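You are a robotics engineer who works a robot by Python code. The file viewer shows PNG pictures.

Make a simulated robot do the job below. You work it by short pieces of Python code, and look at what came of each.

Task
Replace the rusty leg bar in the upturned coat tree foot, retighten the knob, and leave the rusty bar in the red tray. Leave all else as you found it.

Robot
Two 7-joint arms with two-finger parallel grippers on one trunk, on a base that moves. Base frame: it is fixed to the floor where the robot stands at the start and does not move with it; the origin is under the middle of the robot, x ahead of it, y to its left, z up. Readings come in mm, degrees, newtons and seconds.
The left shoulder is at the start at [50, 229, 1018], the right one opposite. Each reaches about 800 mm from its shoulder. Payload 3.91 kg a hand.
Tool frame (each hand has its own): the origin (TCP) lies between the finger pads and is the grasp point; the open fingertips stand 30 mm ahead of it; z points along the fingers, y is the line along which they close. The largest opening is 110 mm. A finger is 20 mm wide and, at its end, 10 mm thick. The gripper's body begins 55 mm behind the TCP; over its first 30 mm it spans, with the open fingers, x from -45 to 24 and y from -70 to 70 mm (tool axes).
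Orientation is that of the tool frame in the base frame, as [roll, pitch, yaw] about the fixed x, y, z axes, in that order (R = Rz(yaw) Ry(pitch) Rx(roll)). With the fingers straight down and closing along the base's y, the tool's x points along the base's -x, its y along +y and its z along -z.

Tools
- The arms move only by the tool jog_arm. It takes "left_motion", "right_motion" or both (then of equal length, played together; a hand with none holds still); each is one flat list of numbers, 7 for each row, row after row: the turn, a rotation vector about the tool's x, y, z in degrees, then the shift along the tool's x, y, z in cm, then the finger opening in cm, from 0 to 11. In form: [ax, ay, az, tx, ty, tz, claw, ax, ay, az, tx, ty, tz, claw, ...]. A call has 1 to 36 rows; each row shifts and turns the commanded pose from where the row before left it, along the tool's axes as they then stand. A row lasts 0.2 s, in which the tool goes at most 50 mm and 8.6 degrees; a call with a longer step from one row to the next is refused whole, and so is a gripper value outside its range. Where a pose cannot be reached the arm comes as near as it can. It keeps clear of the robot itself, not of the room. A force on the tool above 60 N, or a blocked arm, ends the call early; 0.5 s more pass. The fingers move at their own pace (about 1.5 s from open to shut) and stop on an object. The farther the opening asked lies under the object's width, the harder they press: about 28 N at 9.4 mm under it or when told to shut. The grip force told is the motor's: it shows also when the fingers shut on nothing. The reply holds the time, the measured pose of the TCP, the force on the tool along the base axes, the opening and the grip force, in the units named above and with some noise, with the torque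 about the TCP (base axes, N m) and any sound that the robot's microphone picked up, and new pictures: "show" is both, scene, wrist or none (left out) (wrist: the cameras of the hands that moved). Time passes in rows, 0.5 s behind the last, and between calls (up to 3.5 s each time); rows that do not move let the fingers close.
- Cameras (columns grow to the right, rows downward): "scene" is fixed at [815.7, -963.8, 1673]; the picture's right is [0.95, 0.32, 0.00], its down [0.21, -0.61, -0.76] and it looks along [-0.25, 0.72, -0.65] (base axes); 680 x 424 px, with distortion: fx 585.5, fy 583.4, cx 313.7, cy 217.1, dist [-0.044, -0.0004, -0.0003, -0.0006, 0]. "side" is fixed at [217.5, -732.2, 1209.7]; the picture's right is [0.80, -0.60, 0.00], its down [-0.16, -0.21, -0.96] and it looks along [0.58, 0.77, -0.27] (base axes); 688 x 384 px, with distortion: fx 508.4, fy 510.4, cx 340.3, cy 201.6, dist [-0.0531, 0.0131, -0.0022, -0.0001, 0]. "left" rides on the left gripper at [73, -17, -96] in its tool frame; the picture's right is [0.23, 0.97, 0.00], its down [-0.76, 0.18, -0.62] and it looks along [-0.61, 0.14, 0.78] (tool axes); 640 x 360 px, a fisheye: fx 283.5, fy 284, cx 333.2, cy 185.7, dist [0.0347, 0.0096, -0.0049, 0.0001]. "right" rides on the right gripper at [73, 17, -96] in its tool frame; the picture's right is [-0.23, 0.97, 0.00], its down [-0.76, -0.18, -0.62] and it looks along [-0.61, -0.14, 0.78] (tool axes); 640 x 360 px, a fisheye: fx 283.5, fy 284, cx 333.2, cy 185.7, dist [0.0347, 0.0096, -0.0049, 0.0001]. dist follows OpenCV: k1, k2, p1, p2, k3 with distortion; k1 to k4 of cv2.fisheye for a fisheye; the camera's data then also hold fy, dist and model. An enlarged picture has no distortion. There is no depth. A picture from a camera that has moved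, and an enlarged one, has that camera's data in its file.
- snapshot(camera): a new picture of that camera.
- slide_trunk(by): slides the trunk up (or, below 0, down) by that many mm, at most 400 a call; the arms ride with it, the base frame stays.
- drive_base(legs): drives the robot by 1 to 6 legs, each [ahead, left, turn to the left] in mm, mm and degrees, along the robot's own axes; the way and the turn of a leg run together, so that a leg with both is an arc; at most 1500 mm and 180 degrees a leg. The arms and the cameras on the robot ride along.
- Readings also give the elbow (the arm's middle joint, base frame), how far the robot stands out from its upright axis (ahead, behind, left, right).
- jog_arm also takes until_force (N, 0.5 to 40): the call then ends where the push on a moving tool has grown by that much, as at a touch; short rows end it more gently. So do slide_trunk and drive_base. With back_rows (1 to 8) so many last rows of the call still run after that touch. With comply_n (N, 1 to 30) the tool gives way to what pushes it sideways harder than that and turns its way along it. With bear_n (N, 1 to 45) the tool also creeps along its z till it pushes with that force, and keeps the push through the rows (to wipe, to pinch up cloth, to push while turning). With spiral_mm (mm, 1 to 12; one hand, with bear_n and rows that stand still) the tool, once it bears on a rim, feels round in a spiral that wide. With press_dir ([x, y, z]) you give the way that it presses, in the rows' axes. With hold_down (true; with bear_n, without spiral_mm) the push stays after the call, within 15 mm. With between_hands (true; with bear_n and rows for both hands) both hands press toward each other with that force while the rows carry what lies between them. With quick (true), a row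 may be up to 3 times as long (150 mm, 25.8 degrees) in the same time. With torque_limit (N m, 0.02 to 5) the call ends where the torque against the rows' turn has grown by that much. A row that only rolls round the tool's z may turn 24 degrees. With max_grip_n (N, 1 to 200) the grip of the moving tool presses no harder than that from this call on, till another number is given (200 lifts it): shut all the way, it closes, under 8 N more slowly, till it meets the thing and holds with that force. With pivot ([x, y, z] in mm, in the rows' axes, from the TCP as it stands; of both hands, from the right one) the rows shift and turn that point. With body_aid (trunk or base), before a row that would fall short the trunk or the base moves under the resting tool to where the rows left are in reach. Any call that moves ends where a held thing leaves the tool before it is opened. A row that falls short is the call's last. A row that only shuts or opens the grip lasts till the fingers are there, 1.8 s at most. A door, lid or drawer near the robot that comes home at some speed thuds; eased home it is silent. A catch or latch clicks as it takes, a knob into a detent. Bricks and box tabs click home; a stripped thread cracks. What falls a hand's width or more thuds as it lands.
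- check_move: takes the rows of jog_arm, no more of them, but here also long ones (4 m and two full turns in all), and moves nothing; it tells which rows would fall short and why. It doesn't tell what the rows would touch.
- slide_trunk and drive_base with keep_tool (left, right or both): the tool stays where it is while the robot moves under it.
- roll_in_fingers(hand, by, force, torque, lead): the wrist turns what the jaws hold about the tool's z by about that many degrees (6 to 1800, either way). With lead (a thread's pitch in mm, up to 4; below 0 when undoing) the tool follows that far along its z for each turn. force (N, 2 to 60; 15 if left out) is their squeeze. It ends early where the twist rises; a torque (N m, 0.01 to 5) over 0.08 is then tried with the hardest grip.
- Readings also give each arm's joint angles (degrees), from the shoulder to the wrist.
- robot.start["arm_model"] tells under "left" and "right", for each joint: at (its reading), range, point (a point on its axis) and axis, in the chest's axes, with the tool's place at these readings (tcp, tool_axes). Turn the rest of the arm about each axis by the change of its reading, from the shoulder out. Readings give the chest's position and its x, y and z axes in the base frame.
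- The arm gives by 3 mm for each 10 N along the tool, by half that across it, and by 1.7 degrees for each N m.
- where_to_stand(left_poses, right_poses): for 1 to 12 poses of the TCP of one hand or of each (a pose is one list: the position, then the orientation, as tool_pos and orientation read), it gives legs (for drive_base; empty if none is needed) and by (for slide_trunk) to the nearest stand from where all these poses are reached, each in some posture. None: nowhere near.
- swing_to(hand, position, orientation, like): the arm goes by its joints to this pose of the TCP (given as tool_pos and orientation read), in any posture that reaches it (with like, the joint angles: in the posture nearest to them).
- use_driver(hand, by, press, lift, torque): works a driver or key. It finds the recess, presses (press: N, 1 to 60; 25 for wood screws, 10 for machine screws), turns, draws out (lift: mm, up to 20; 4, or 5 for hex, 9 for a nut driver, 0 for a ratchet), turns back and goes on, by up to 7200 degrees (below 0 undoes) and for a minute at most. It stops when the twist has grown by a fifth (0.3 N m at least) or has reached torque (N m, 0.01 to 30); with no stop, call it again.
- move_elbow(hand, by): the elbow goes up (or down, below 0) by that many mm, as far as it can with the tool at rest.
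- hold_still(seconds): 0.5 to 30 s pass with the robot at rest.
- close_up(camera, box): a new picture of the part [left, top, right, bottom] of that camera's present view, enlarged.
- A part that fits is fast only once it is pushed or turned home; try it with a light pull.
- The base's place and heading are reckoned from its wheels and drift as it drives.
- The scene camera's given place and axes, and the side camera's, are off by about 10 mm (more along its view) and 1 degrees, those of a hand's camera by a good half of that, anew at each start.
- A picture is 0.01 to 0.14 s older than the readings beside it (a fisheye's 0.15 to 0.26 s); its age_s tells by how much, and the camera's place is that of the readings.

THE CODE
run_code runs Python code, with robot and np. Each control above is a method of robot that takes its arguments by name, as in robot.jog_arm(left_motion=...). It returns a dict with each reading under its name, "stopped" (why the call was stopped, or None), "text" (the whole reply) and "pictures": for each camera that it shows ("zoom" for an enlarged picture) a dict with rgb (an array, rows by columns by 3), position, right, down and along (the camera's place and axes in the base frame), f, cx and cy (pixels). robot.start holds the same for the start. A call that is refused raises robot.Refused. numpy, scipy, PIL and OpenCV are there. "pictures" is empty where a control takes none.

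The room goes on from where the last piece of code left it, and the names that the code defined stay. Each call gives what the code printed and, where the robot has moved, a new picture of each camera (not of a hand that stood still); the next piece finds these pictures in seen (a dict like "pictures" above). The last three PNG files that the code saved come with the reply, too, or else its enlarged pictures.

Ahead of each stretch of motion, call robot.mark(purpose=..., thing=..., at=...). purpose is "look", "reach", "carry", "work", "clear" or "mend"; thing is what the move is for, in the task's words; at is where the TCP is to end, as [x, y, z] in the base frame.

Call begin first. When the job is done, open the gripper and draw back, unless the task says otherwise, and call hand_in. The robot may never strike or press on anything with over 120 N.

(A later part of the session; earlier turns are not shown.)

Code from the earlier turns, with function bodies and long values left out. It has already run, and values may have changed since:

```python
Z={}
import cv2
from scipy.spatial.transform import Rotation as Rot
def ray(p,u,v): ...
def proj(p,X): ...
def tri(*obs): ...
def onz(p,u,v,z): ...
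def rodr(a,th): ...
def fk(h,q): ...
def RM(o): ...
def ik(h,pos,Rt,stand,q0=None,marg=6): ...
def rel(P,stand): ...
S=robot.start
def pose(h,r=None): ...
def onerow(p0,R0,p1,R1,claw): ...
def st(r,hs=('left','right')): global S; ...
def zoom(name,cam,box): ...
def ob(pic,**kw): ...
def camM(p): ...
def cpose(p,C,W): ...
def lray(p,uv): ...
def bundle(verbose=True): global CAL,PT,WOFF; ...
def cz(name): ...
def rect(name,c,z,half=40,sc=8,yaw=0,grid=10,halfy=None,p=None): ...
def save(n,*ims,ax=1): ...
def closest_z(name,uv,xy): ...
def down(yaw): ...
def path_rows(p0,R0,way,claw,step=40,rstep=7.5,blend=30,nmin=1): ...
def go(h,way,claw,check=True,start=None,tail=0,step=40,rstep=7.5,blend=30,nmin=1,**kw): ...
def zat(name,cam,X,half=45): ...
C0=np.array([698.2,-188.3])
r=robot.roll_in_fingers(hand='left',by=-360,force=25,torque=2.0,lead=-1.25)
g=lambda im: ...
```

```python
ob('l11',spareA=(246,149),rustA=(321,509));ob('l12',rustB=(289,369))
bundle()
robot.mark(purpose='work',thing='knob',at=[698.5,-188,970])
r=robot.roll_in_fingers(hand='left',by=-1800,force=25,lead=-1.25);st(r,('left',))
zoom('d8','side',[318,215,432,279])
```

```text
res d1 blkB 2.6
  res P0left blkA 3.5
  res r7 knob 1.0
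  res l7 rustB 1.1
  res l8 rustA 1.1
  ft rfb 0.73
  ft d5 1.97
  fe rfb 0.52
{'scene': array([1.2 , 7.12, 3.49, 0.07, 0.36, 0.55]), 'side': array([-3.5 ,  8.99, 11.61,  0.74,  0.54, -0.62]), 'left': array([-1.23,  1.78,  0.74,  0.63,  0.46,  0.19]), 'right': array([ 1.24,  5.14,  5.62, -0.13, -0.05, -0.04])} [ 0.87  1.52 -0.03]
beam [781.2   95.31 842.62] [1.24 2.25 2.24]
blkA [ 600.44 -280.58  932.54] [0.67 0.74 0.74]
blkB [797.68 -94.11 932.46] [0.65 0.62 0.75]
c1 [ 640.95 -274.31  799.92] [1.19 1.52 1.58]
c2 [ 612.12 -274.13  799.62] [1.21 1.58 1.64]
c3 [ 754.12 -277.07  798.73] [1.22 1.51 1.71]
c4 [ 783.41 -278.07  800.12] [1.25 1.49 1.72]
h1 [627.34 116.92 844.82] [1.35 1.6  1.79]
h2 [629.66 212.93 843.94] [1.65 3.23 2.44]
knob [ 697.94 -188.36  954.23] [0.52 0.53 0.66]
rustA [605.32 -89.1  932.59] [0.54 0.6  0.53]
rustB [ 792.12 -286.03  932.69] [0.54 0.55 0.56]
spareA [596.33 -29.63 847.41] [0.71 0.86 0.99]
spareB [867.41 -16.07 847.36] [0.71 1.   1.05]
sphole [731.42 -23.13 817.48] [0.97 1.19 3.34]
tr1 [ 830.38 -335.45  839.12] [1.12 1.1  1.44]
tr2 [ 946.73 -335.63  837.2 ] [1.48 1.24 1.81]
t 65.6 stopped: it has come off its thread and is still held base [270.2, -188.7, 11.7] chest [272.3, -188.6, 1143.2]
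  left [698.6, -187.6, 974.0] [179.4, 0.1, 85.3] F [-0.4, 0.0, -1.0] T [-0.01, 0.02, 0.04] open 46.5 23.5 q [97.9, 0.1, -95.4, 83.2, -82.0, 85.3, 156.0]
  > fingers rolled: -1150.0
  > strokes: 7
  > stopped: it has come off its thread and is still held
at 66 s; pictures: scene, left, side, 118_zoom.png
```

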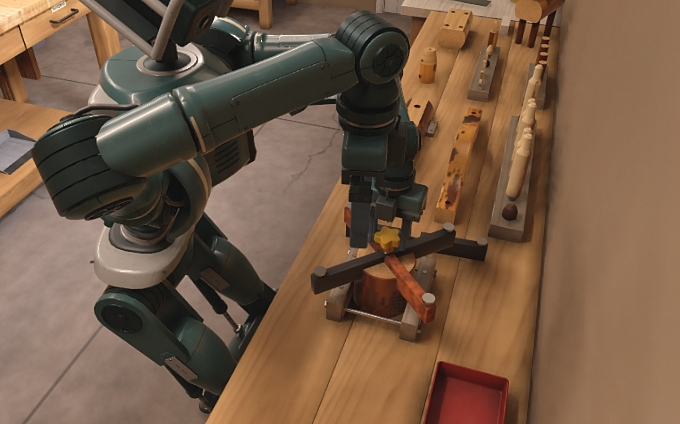

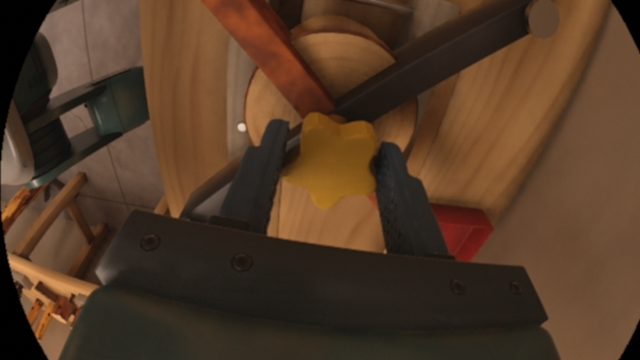

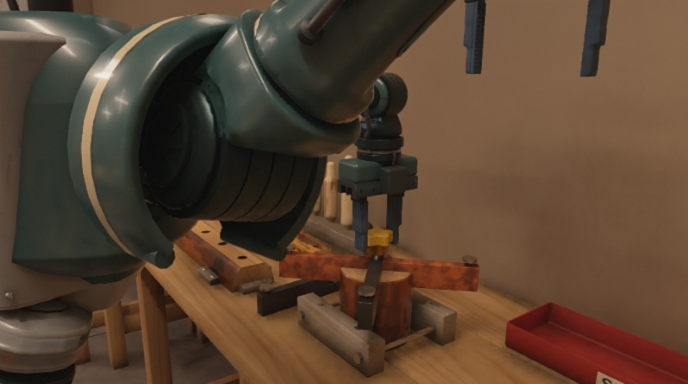

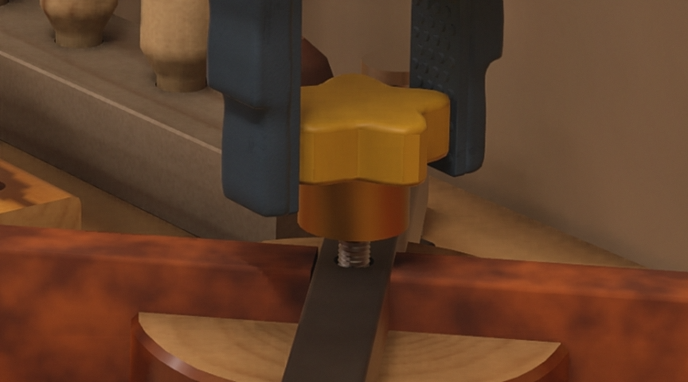

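```python
K_OFF=pose('left');zat('lk0','left',K_OFF[0]+[0,0,-10],80)
robot.mark(purpose='carry',thing='knob',at=[698.6,-187.6,1030])
go('left',[(K_OFF[0]+[0,0,56],K_OFF[1])],0,step=8,until_force=8)
K_UP=pose('left')
zoom('d9','side',[305,185,447,265]);zoom('s9','scene',[335,190,445,260]);zat('lk1','left',K_UP[0]+[0,0,-30],100)
```

```text
t 68.5 stopped: None base [270.2, -188.7, 11.7] chest [272.3, -188.6, 1143.2]
  left [699.1, -187.5, 1028.5] [179.4, 0.1, 85.3] F [0.0, 0.2, -1.1] T [0.0, 0.03, -0.02] open 46.5 23.2 q [102.8, -0.1, -91.2, 81.3, -77.6, 90.4, 155.0]
  > left joints allow a turn about the tool's z of: [320.0, -20.0]
at 69 s; pictures: scene, left, side, 124_zoom.png, 125_zoom.png, 127_zoom.png
```

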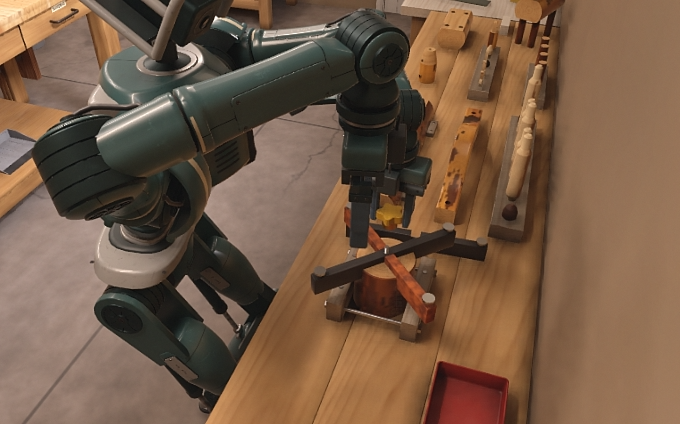

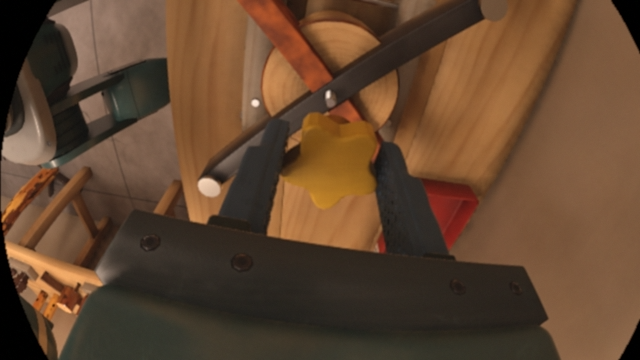

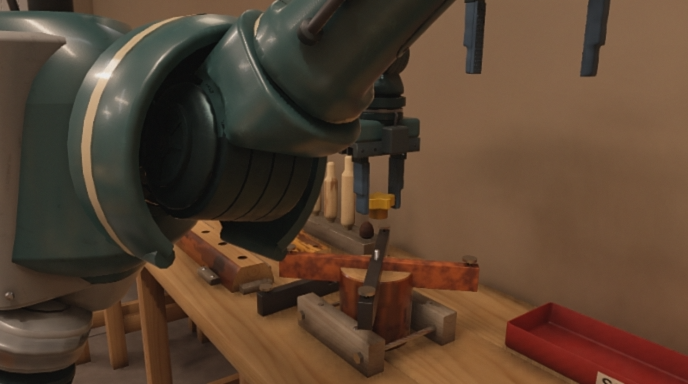

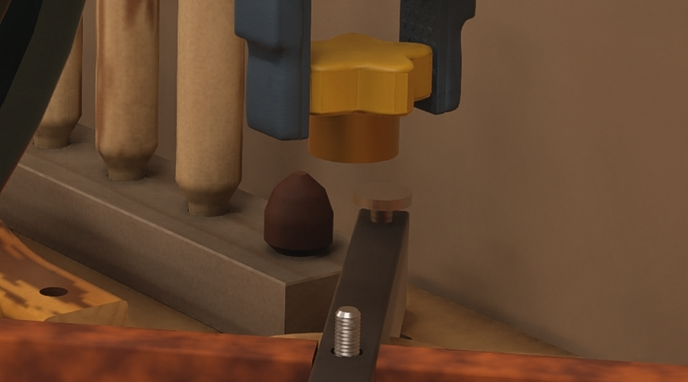

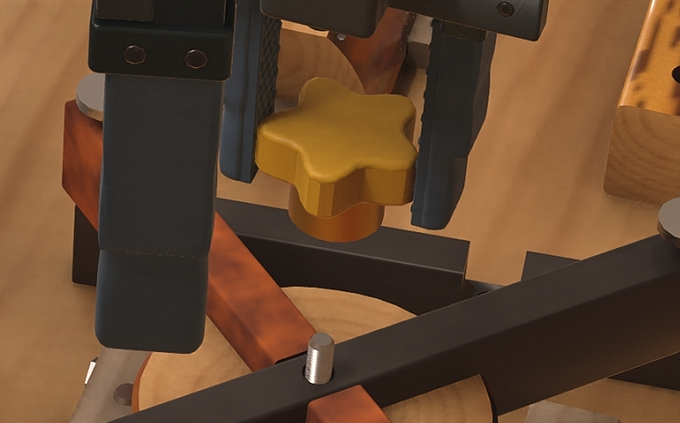

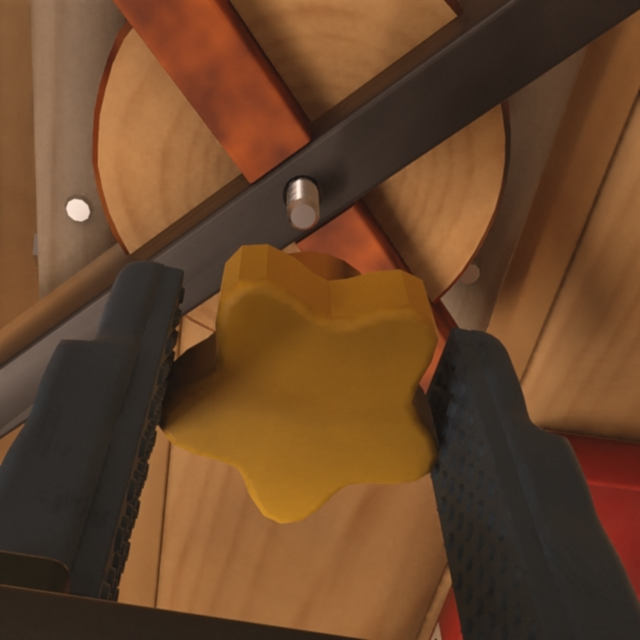

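```python
ob('d9',stud=(348,309));ob('s9',stud=(321,340));ob('lk1',stud=(303,215))
zoom('l13','left',[180,155,240,215]);zoom('l14','left',[295,60,365,130])
bundle(False);print(PT['stud'])
save('a',rect('lk1',PT['stud'],924.5,60,7,yaw=43.45))
for yaw,tilt in[(35,15),(45,20),(20,12)]:
    Rp=Rot.from_rotvec([-tilt,0,0],degrees=True).as_matrix()@down(yaw);pp=np.array([640,215,1050])
    p=dict(Z['P2left']);tp,tR=p['tool'];T=Rp@tR.T
    p['position']=pp+T@(p['position']-tp)
    for k in('right','down','along'): p[k]=T@p[k]
    print(yaw,tilt,proj(p,[[698,-188,940],[698,-188,1000],[732,-23,840],[650,-450,820]]).round(0).tolist(),ik('left',pp,Rp,(272,-188.6,11.7,1143),S['left_joint angles']))
```

```text
[ 697.69 -188.98  937.09]
35 15 [[500.0, 214.0], [516.0, 244.0], [462.0, 108.0], [480.0, 219.0]] (array([ 97.27,  65.97, -83.03,  96.72, -71.13,  97.73,  57.36]), np.float64(0.003970384098043983))
45 20 [[462.0, 215.0], [474.0, 245.0], [440.0, 110.0], [439.0, 215.0]] (array([ 95.64,  66.81, -81.89,  94.8 , -67.35,  96.65,  65.16]), np.float64(0.0037632244515743624))
20 12 [[550.0, 186.0], [572.0, 215.0], [485.0, 84.0], [535.0, 195.0]] (array([ 97.86,  65.4 , -83.33,  97.86, -73.47,  98.59,  43.71]), np.float64(0.004394131050990584))
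at 69 s; pictures: a.png
```

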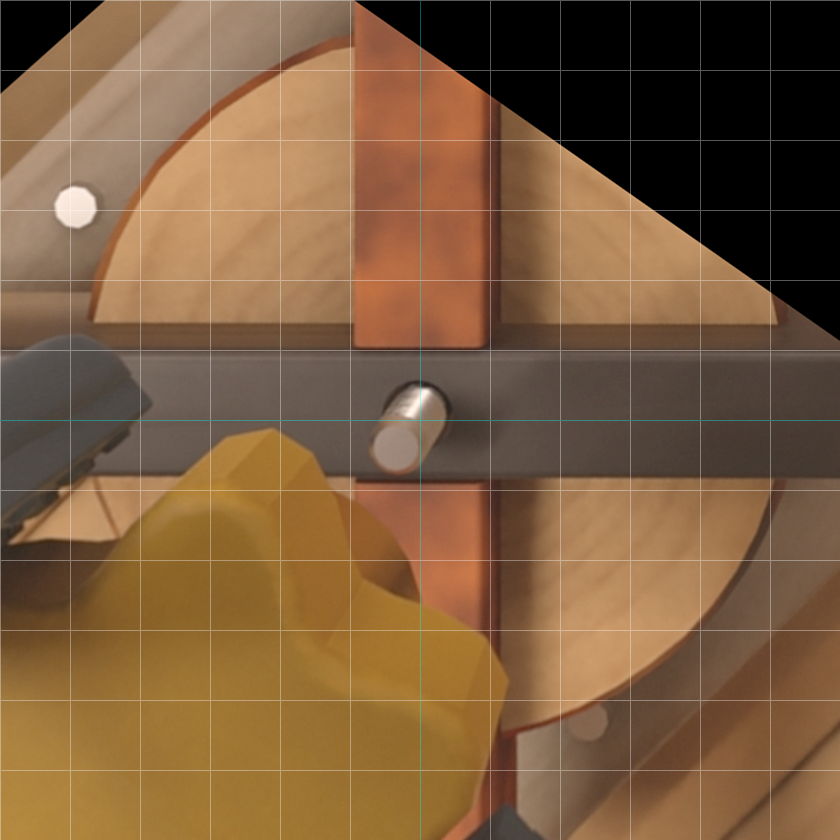

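```python
C=np.array([697.8,-188.5]);AB=43.45;AR=-46.5
ub=np.array([np.cos(np.radians(AB)),np.sin(np.radians(AB))]);ur=np.array([np.cos(np.radians(AR)),np.sin(np.radians(AR))])
Rp=Rot.from_rotvec([-15,0,0],degrees=True).as_matrix()@down(22)
robot.mark(purpose='carry',thing='knob',at=[640,215,1050])
go('left',[((640,215,1050),Rp)],0)
gB=C+23*ub
q,e=ik('right',[*gB,1010],down(180+AB),(272,-188.6,11.7,1143),[98,25,-90,98,-85,90,-140]);print(q,e)
robot.mark(purpose='reach',thing='black leg bar',at=[*map(float,gB),942])
try:
    r=robot.swing_to(hand='right',position=[*map(float,gB),1010],orientation=[180,0,AB-180],like=[float(x) for x in q]);st(r)
except robot.Refused as ex: print('refused',ex)
```

```text
t 71.4 stopped: None base [270.2, -188.7, 11.7] chest [271.6, -188.3, 1142.9]
  left [638.1, 214.9, 1051.7] [166.2, 5.8, 21.2] F [0.8, -0.4, -0.1] T [0.01, -0.02, 0.03] open 46.5 23.7 q [95.3, 65.6, -80.3, 96.5, -71.7, 99.0, 44.6]
  > left joints allow a turn about the tool's z of: [220.0, -130.0]
[  98.35   27.66  -89.93  100.67  -82.     92.49 -138.56] 0.0001407457521455901
refused it found no way there; nothing moved
at 71 s; pictures: scene, left, side
```

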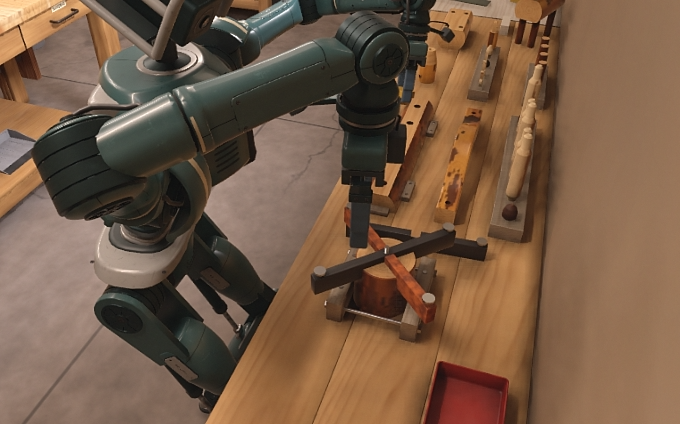

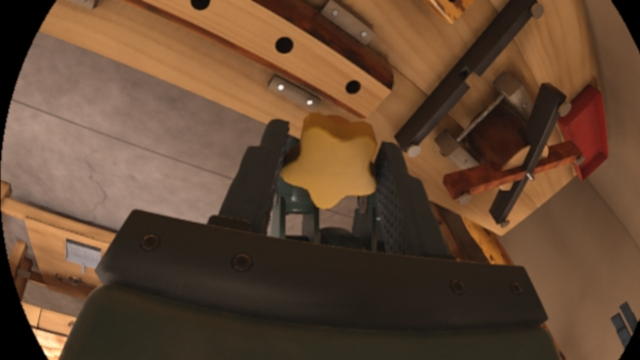

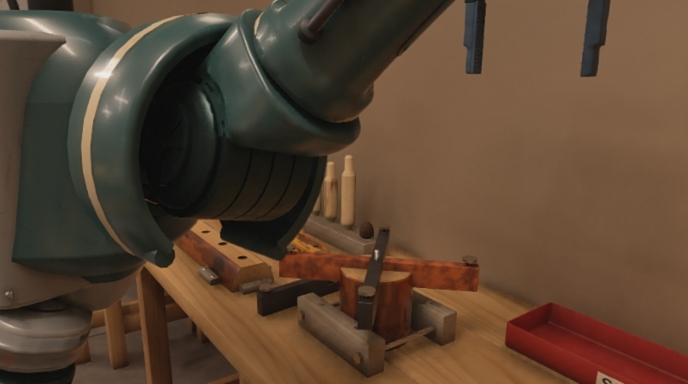

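```python
STAND=(271.6,-188.3,11.7,1142.9)
Rb=RM([0,0,11.7]);Tb=np.array([271.6,-188.3,1142.9])
qs=np.array(S['right_joint angles'])
def swing_eval(q0,q1,verbose=False):
    Ps=np.array([Rb@fk('right',q0+(q1-q0)*t)[0]+Tb for t in np.linspace(0,1,21)])
    a,b=Ps[0],Ps[-1];t=np.clip((Ps-a)@(b-a)/((b-a)@(b-a)),0,1);dev=np.linalg.norm(Ps-a-t[:,None]*(b-a),axis=1).max()
    if verbose: print(Ps[::2].round(0))
    return round(dev),round(min(a[2],b[2])-Ps[:,2].min())
print(qs,swing_eval(qs,q,True))
for tgt in [(*gB,1010),(*gB,1100),(700,-300,1100),(680,-400,1100),(650,-450,1100),(620,-520,1100)]:
    for q1 in (70,90,110,130,150):
        qq,e=ik('right',tgt,down(180+AB),STAND,[q1,30,-q1+5,100,-180+q1,185-q1,-140])
        print(np.round(tgt),qq.round(0),round(e,1),swing_eval(qs,qq))
```

```text
[[ 696. -414. 1225.]
 [ 699. -485. 1210.]
 [ 700. -531. 1174.]
 [ 705. -546. 1126.]
 [ 718. -526. 1078.]
 [ 733. -478. 1040.]
 [ 744. -411. 1018.]
 [ 746. -336. 1010.]
 [ 738. -266. 1009.]
 [ 725. -210. 1010.]
 [ 714. -172. 1010.]]
[ -13.3  131.7   38.9   98.9  -46.1  100.  -147.4] (188, 1)
[ 714. -173. 1010.] [  81.   25.  -68.  101.  -95.  109. -138.] 0.0 (208, 22)
[ 714. -173. 1010.] [  93.   27.  -83.  101.  -86.   98. -138.] 0.0 (194, 8)
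[ 714. -173. 1010.] [ 112.   26. -107.  101.  -72.   80. -142.] 0.0 (173, 0)
[ 714. -173. 1010.] [ 128.   18. -127.  101.  -55.   65. -150.] 0.0 (152, 0)
[ 714. -173. 1010.] [ 137.    9. -141.  101.  -40.   55. -160.] 0.0 (136, 5)
[ 714. -173. 1100.] [  98.   24.  -73.   95.  -80.  109. -138.] 0.0 (173, 40)
[ 714. -173. 1100.] [ 101.   25.  -78.   95.  -78.  106. -139.] 0.0 (169, 37)
[ 714. -173. 1100.] [ 119.   25. -101.   95.  -64.   90. -145.] 0.0 (151, 17)
[ 714. -173. 1100.] [ 135.   20. -122.   95.  -48.   77. -154.] 0.0 (136, 4)
[ 714. -173. 1100.] [ 145.   12. -136.   95.  -34.   69. -163.] 0.0 (125, 9)
[ 700 -300 1100] [ 100.   48.  -74.  111.  -75.  109. -145.] 0.0 (158, 19)
[ 700 -300 1100] [ 101.   48.  -75.  111.  -74.  109. -145.] 0.0 (157, 19)
[ 700 -300 1100] [ 123.   49. -102.  111.  -65.   94. -151.] 0.0 (149, 13)
[ 700 -300 1100] [ 144.   42. -129.  111.  -54.   80. -159.] 0.0 (138, 7)
[ 700 -300 1100] [ 152.   35. -141.  111.  -46.   72. -166.] 0.0 (130, 12)
[ 680 -400 1100] [ 107.   68.  -80.  119.  -71.  109. -157.] 0.0 (146, 10)
[ 680 -400 1100] [ 107.   68.  -80.  119.  -71.  109. -157.] 0.0 (146, 10)
[ 680 -400 1100] [ 125.   68. -101.  119.  -68.  103. -160.] 0.0 (148, 11)
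[ 680 -400 1100] [ 151.   62. -132.  119.  -61.   91. -165.] 0.0 (145, 13)
[ 680 -400 1100] [ 154.   61. -136.  119.  -60.   89. -166.] 0.0 (144, 14)
[ 650 -450 1100] [ 125.   79.  -96.  124.  -68.  109. -164.] 0.0 (126, 6)
[ 650 -450 1100] [ 125.   79.  -96.  124.  -68.  109. -164.] 0.0 (126, 6)
[ 650 -450 1100] [ 125.   79.  -96.  124.  -68.  109. -164.] 0.0 (126, 6)
[ 650 -450 1100] [ 149.   77. -124.  124.  -66.  104. -166.] 0.0 (131, 10)
[ 650 -450 1100] [ 150.   77. -124.  124.  -66.  104. -166.] 0.0 (131, 10)
[ 620 -520 1100] [  36.   97.   -7.  129.  -68.  109. -166.] 30.8 (46, 0)
[ 620 -520 1100] [  36.   97.   -7.  129.  -68.  109. -166.] 30.8 (46, 0)
[ 620 -520 1100] [ 164.   85. -136.  126.  -70.  109. -166.] 42.9 (128, 10)
[ 620 -520 1100] [ 164.   85. -136.  126.  -70.  109. -166.] 42.9 (128, 10)
[ 620 -520 1100] [ 164.   85. -136.  126.  -70.  109. -166.] 42.9 (128, 10)
at 71 s; pictures: none, as the robot has not moved
```

```python
done=False
for z,q1 in[(1010,110),(1010,130),(1060,110),(1060,130),(1100,110),(1100,130)]:
    qq,e=ik('right',(*gB,z),down(180+AB),STAND,[q1,30,-q1+5,100,-180+q1,185-q1,-140])
    try:
        r=robot.swing_to(hand='right',position=[*map(float,gB),z],orientation=[180,0,AB-180],like=[float(x) for x in qq]);st(r);done=True;break
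    except robot.Refused as ex: print(z,q1,'refused',ex)
```

```text
1010 110 refused it found no way there; nothing moved
1010 130 refused it found no way there; nothing moved
1060 110 refused it found no way there; nothing moved
1060 130 refused it found no way there; nothing moved
1100 110 refused it found no way there; nothing moved
1100 130 refused it found no way there; nothing moved
at 71 s; pictures: scene, side
```

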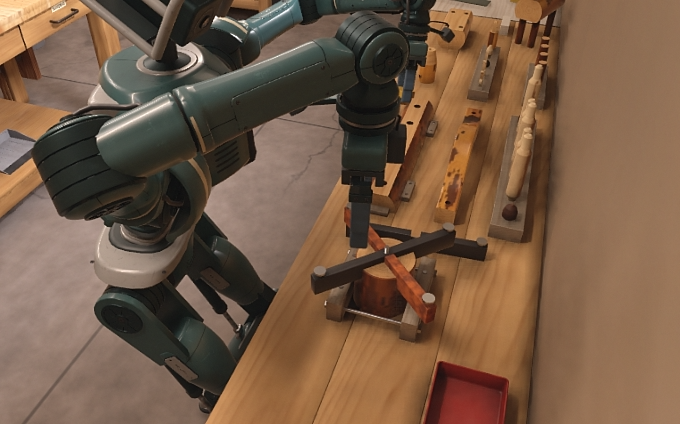

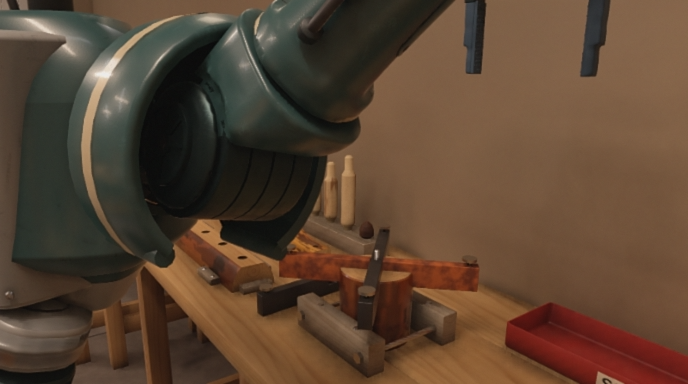

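```python
def chk(h,way):
    p,Rm=pose(h);rows=[]
    for w in way: rows+=onerow(p,Rm,w[0],w[1],50);p,Rm=np.array(w[0],float),w[1]
    r=robot.check_move(**{h+'_motion':rows});return r
tg=((*gB,1010),down(180+AB))
r=chk('right',[tg]);print(r)
for via in [(620,-520,1100),(620,-600,1000),(700,-500,960),(650,-440,950),(560,-500,960),(650,-440,1000)]:
    print(via,chk('right',[(via,down(190)),tg])['text'])
print([round(np.degrees(np.arccos(-fk('right',qs+(q-qs)*t)[1][2,2]))) for t in np.linspace(0,1,11)])
```

```text
{'stopped': None, 'text': 'right hand would fall short: row 1 (row 1: joint 1, 2 at its end (1 is at the shoulder); short by 48.0 mm and 5.0 degrees; another posture of the arm reaches the last pose; with body_aid the robot looks for a place from which the rows are in reach)', 'right hand would fall short': 'row 1 (row 1: joint 1, 2 at its end (1 is at the shoulder); short by 48.0 mm and 5.0 degrees; another posture of the arm reaches the last pose; with body_aid the robot looks for a place from which the rows are in reach)', 'pictures': {}}
(620, -520, 1100) right hand would fall short: row 2 (row 2: joint 1, 2 at its end (1 is at the shoulder); short by 40.0 mm and 4.0 degrees; another posture of the arm reaches the last pose; with body_aid the robot looks for a place from which the rows are in reach)
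(620, -600, 1000) every row is in reach
(700, -500, 960) right hand would fall short: row 2 (row 2: joint 1, 2 at its end (1 is at the shoulder); short by 42.0 mm and 4.0 degrees; another posture of the arm reaches the last pose; with body_aid the robot looks for a place from which the rows are in reach)
(650, -440, 950) right hand would fall short: row 2 (row 2: joint 1, 2 at its end (1 is at the shoulder); short by 42.0 mm and 5.0 degrees; another posture of the arm reaches the last pose; with body_aid the robot looks for a place from which the rows are in reach)
(560, -500, 960) right hand would fall short: row 1, 2 (row 1: joint 4, 6 at its end (1 is at the shoulder); short by 28.0 mm and 0.0 degrees; another posture of the arm reaches the last pose; with body_aid the robot looks for a place from which the rows are in reach)
(650, -440, 1000) right hand would fall short: row 2 (row 2: joint 1, 2 at its end (1 is at the shoulder); short by 40.0 mm and 5.0 degrees; another posture of the arm reaches the last pose; with body_aid the robot looks for a place from which the rows are in reach)
code29:10: RuntimeWarning: invalid value encountered in arccos
  print([round(np.degrees(np.arccos(-fk('right',qs+(q-qs)*t)[1][2,2]))) for t in np.linspace(0,1,11)])
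Traceback (most recent call last):
  File "code29", line 10, in <module>
    print([round(np.degrees(np.arccos(-fk('right',qs+(q-qs)*t)[1][2,2]))) for t in np.linspace(0,1,11)])
           ~~~~~^^^^^^^^^^^^^^^^^^^^^^^^^^^^^^^^^^^^^^^^^^^^^^^^^^^^^^^^^
ValueError: cannot convert float NaN to integer
at 71 s; pictures: scene, side
```

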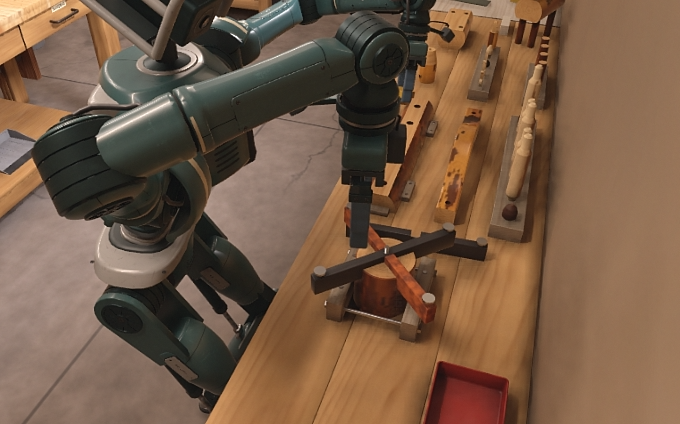

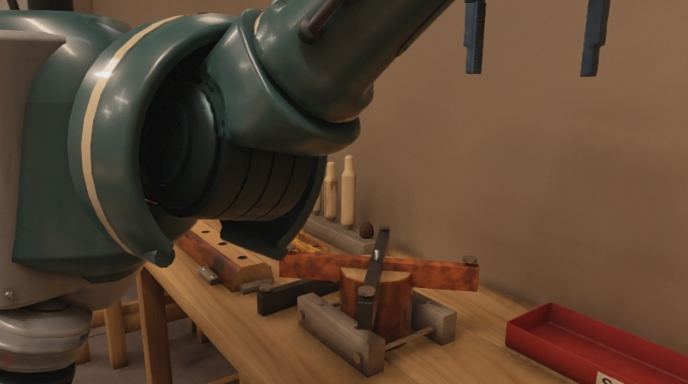

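```python
p0,R0=pose('right');cands=[]
for x in (640,690,740,790):
    for y in (-440,-480,-520,-560):
        for z in (1020,1070,1120):
            v=np.array([x,y,z]);cands.append((np.linalg.norm(v-p0)+np.linalg.norm(v-tg[0]),x,y,z))
ok=[]
for Ln,x,y,z in sorted(cands):
    rows=path_rows(p0,R0,[((x,y,z),down(192)),tg],(110,40),blend=80)
    t=robot.check_move(right_motion=rows)['text']
    if 'every row' in t:
        ok.append((round(Ln),x,y,z,len(rows)//7))
        if len(ok)>5:break
print(ok)
```

```text
[]
at 71 s; pictures: scene, side
```

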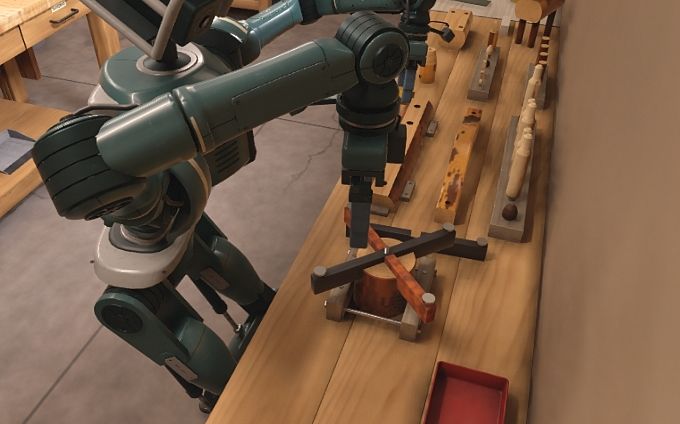

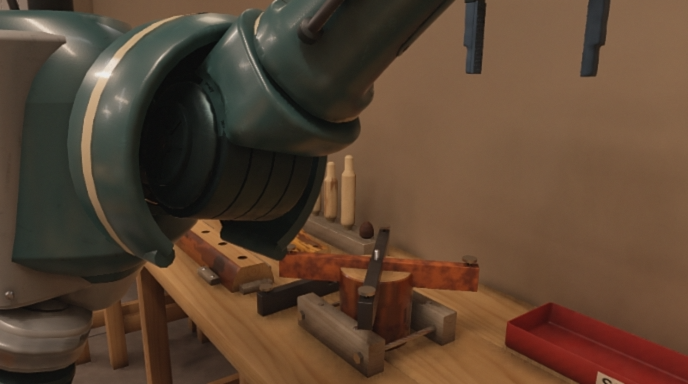

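```python
done=False
for pos,yaw,q1 in[((*gB,1010),180+AB,70),((710,-240,1020),215,70),((705,-300,1030),208,70),((700,-350,1030),200,60),((700,-400,1030),195,50)]:
    qq,e=ik('right',pos,down(yaw),STAND,[q1,40,-q1+5,100,-180+q1,185-q1,-140]);print(pos,qq.round(0),e,swing_eval(qs,qq))
    try:
        r=robot.swing_to(hand='right',position=[*map(float,pos)],orientation=[180,0,yaw-360],like=[float(x) for x in qq]);st(r);done=True;break
    except robot.Refused as ex: print('refused',ex)
```

```text
(np.float64(714.4974203407135), np.float64(-172.6824099823795), 1010) [  81.   25.  -68.  101.  -95.  109. -138.] 0.0010546418552853643 (208, 22)
refused it found no way there; nothing moved
(710, -240, 1020) [  82.   37.  -67.  109.  -91.  109. -132.] 0.0010878082256850108 (189, 13)
t 75.2 stopped: None base [270.2, -188.7, 11.7] chest [271.6, -188.2, 1142.6]
  left [638.2, 214.4, 1051.7] [166.1, 5.8, 21.4] F [-0.8, -0.2, -0.2] T [0.03, -0.01, -0.02] open 46.5 23.5 q [95.3, 65.6, -80.3, 96.6, -71.7, 99.0, 44.8]
  right [710.0, -240.5, 1020.2] [180.0, 0.1, -145.0] F [-0.7, -0.7, 0.6] T [0.0, 0.04, 0.0] open 109.8 0.0 q [81.7, 37.4, -67.3, 109.6, -90.6, 108.7, -132.4]
at 75 s; pictures: scene, right, side
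```

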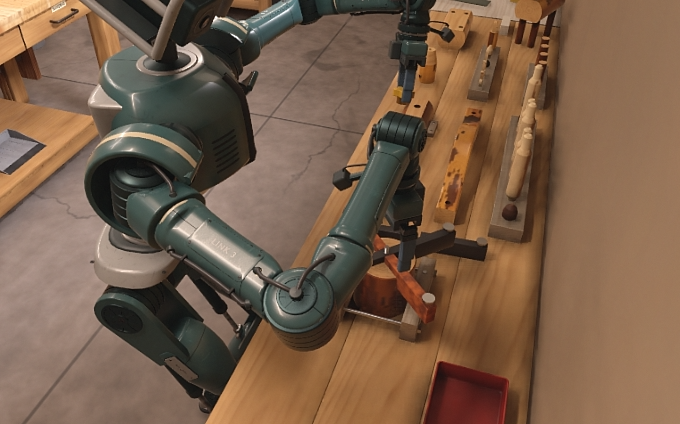

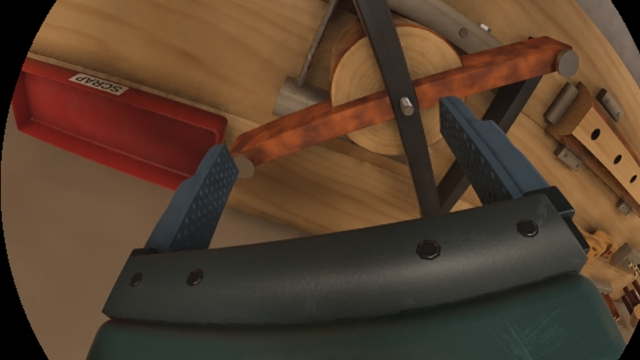

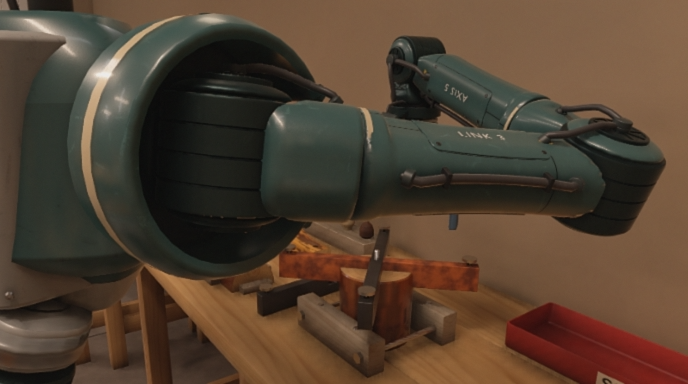

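```python
Z['P3right']=dict(seen['right'],cam='right',tool=pose('right'))
zoom('r8','right',[375,70,440,135]);zoom('r9','right',[535,30,600,95]);zoom('r10','right',[210,125,275,190])
for k,n in(('r8','stud'),('r9','rustA'),('r10','rustB')): print(proj(cz(k),PT[n]))
```

```text
[[307.06 399.55]]
[[265.03 364.55]]
[[329.22 411.38]]
at 75 s; pictures: 202_zoom.png, 203_zoom.png, 204_zoom.png
```

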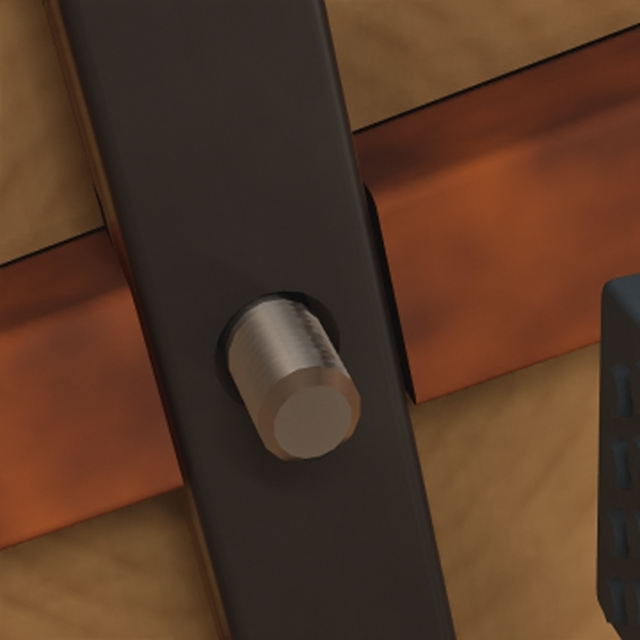

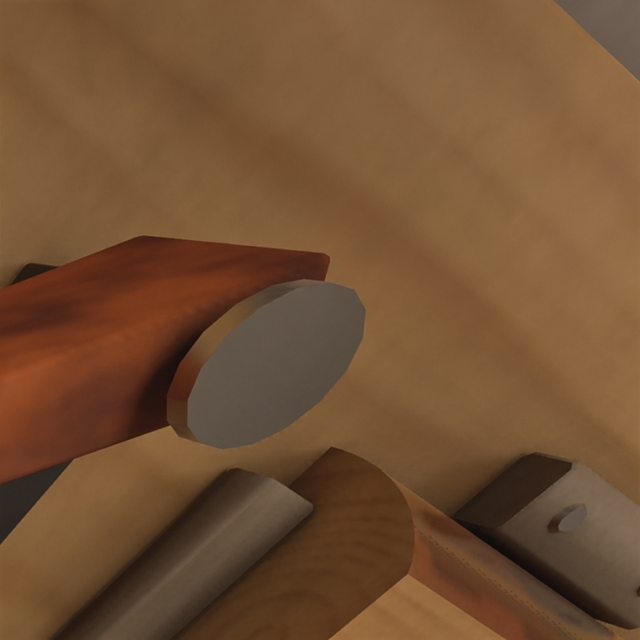

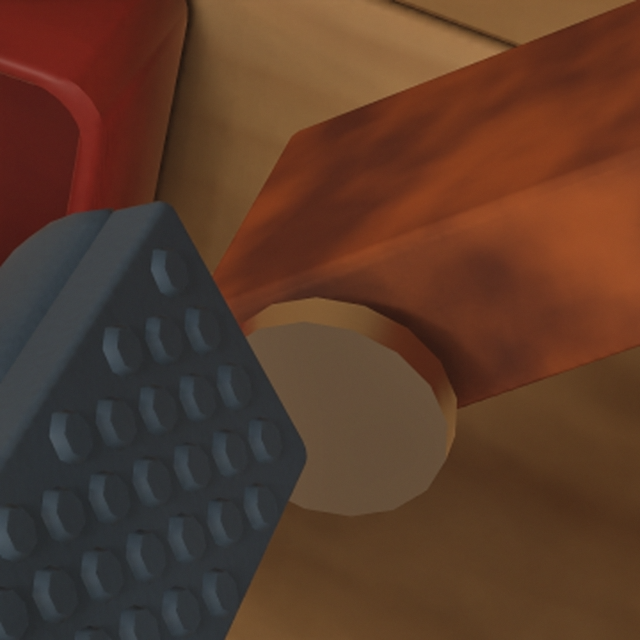

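```python
ob('r8',stud=(313,422));ob('r9',rustA=(275,367));ob('r10',rustB=(336,420));ob('P3right',h1=(595,134),h2=(617,158))
bundle(False);print(CAL['right'],{k:PT[k] for k in('stud','rustA','rustB','blkA','blkB','spareA','spareB')})
print('post top',tri((cz('s2'),177,359),(cz('d2'),378,338)),tri((cz('s2'),481,254),(cz('r5'),268,395)))
print('hole',tri((cz('r8'),277,350),(cz('d9'),347,353)),onz(cz('r8'),277,350,924.5))
robot.mark(purpose='reach',thing='black leg bar',at=[*map(float,gB),942])
go('right',[((*gB,990),down(180+AB)),((*gB,968),down(180+AB))],36,step=20)
zat('r11','right',(*C,924),95)
save('a',rect('r11',C,924.5,60,7,yaw=AB,halfy=45))
```

```text
[ 1.12  5.04  5.76 -0.1  -0.03 -0.03] {'stud': array([ 698.44, -188.32,  937.36]), 'rustA': array([605.18, -88.89, 932.95]), 'rustB': array([ 792.06, -285.54,  933.07]), 'blkA': array([ 600.31, -280.49,  932.86]), 'blkB': array([797.35, -94.04, 932.77]), 'spareA': array([596.26, -29.69, 847.43]), 'spareB': array([867.14, -15.87, 847.37])}
post top (array([ 667.24, -232.89,  909.86]), [0.2, 0.2]) (array([ 744.93, -159.21,  909.28]), [0.3, 0.3])
hole (array([ 699.18, -187.3 ,  921.97]), [0.0, 0.0]) [ 698.47 -188.3   924.5 ]
t 77.0 stopped: None base [270.2, -188.7, 11.7] chest [271.4, -188.3, 1142.1]
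  right [714.7, -172.3, 967.0] [-179.8, -0.2, -136.8] F [0.5, -0.4, -1.1] T [0.01, 0.05, 0.0] open 35.9 0.0 q [84.1, 27.2, -80.0, 101.4, -93.8, 98.4, -138.0]
  > right joints allow a turn about the tool's z of: [310.0, -30.0]
at 77 s; pictures: scene, right, side, a.png
```

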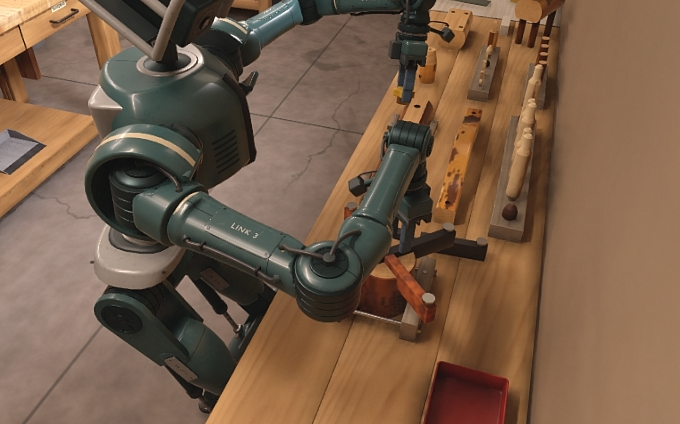

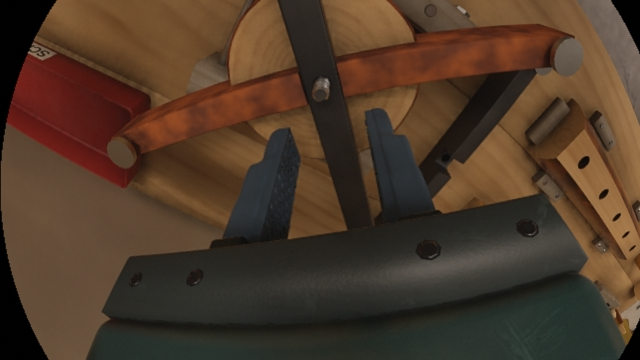

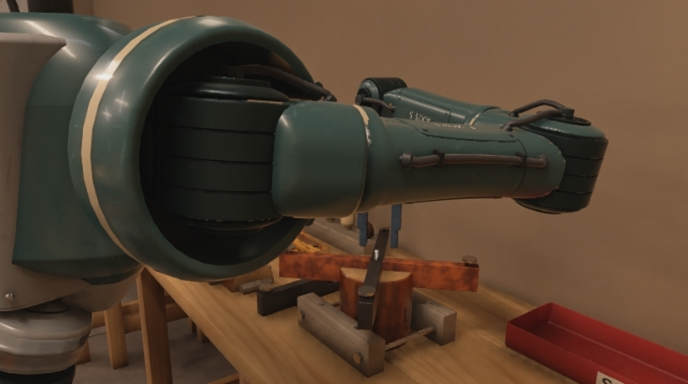

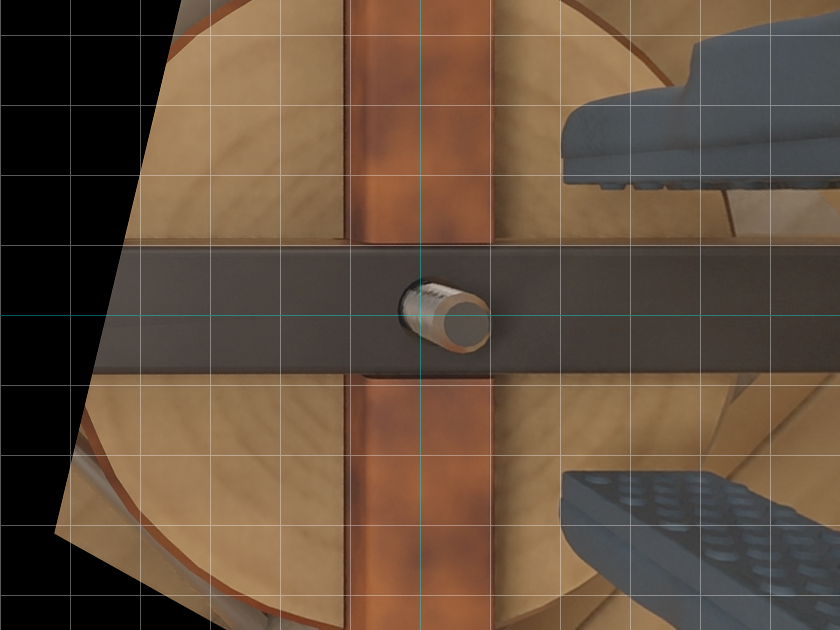

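```python
C=np.array([698.4,-187.3]);gB=C+22.5*ub
go('right',[((*gB,942),down(180+AB))],(36,28),step=10,until_force=8)
r=robot.jog_arm(right_motion=[0,0,0,0,0,0,0]);st(r,('right',))
B_GRIP=pose('right')
zoom('rB0','right',[225,0,425,200])
save('a',rect('rB0',C,924.5,60,7,yaw=AB,halfy=45))
zoom('dB0','side',[270,205,490,328]);save('b',Z['dB0']['rgb'])
```

```text
t 78.8 stopped: None base [270.2, -188.7, 11.7] chest [271.4, -188.3, 1142.0]
  right [714.8, -172.4, 941.5] [179.7, 0.0, -136.2] F [-0.2, -0.3, 1.2] T [0.0, -0.01, -0.03] open 26.7 0.0 q [81.6, 27.6, -81.4, 101.5, -96.2, 95.8, -138.9]
  > right joints allow a turn about the tool's z of: [310.0, -30.0]
t 79.4 stopped: None base [270.2, -188.7, 11.7] chest [271.4, -188.4, 1142.1]
  right [714.9, -172.4, 941.7] [179.7, 0.0, -136.2] F [0.5, -0.9, 0.5] T [0.04, 0.0, 0.02] open 18.5 28.2 q [81.6, 27.6, -81.4, 101.5, -96.1, 95.8, -138.9]
  > right joints allow a turn about the tool's z of: [310.0, -30.0]
at 79 s; pictures: scene, right, side, a.png, b.png
```

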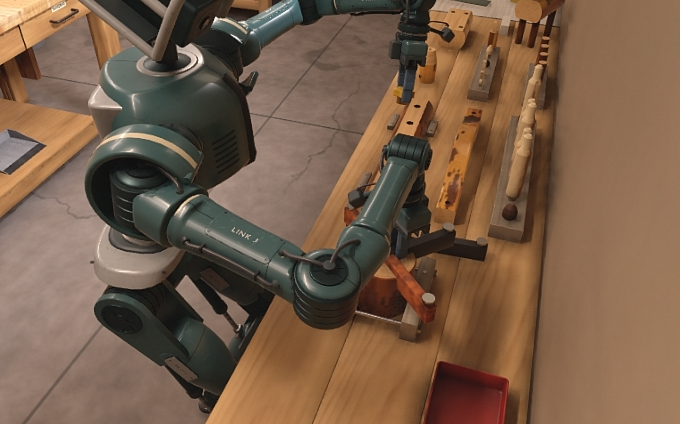

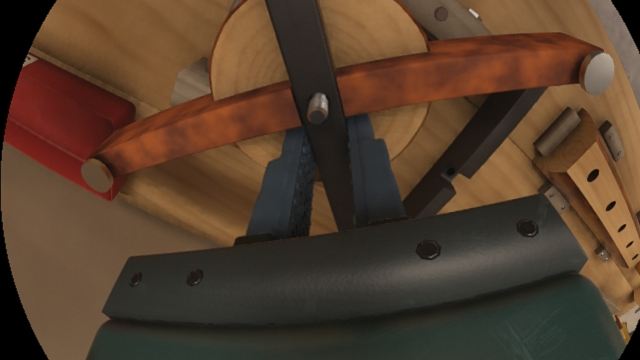

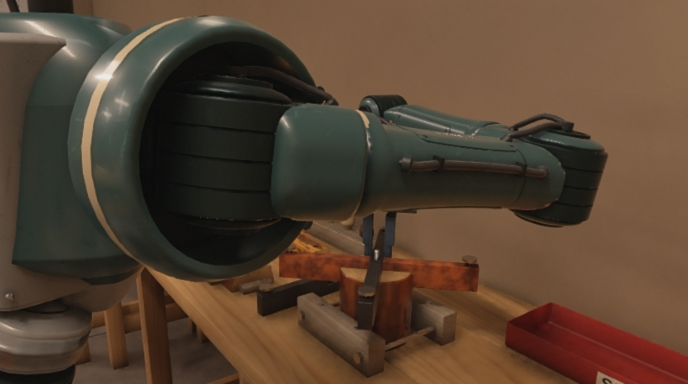

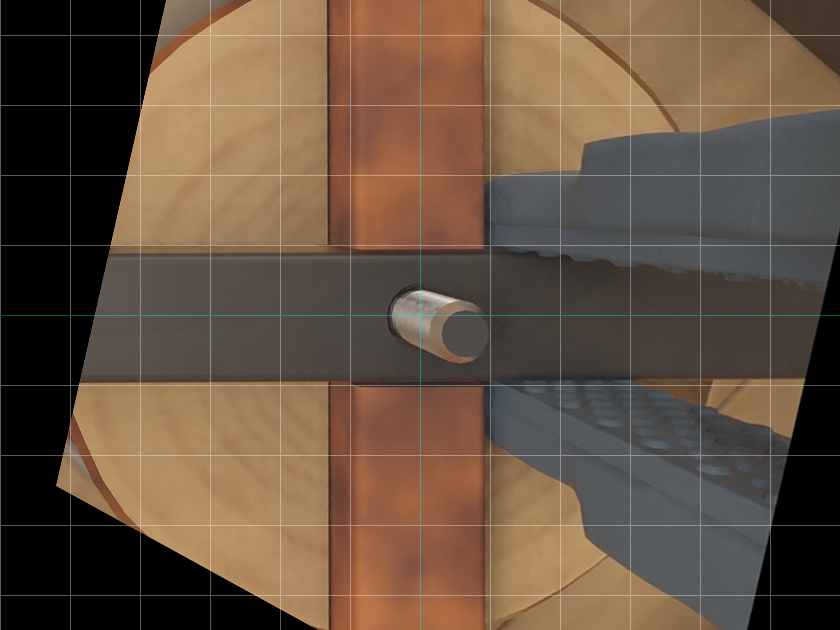

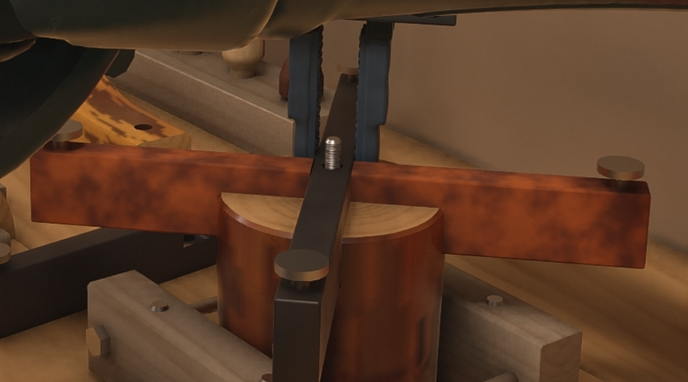

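```python
zoom('lB0','left',[470,70,600,240])
robot.mark(purpose='carry',thing='black leg bar',at=[680,-420,858])
go('right',[(B_GRIP[0]+[0,0,72],B_GRIP[1])],0,step=10,until_force=22,tail=2)
B_UP=pose('right')
zoom('rB1','right',[225,0,425,200]);zoom('dB1','side',[270,205,490,328]);zoom('lB1','left',[470,70,600,240])
save('a',Z['rB0']['rgb'],Z['rB1']['rgb']);save('b',Z['dB1']['rgb']);save('c',Z['lB0']['rgb'],Z['lB1']['rgb'])
```

```text
t 83.0 stopped: None base [270.2, -188.7, 11.7] chest [271.3, -188.0, 1143.7]
  right [713.8, -171.0, 1013.9] [179.7, 0.1, -136.2] F [-0.6, 0.5, -3.7] T [0.05, -0.08, 0.0] open 18.5 28.2 q [90.8, 27.1, -80.1, 100.5, -87.3, 99.7, -138.2]
  > right joints allow a turn about the tool's z of: [310.0, -30.0]
at 83 s; pictures: scene, right, side, a.png, b.png, c.png
```

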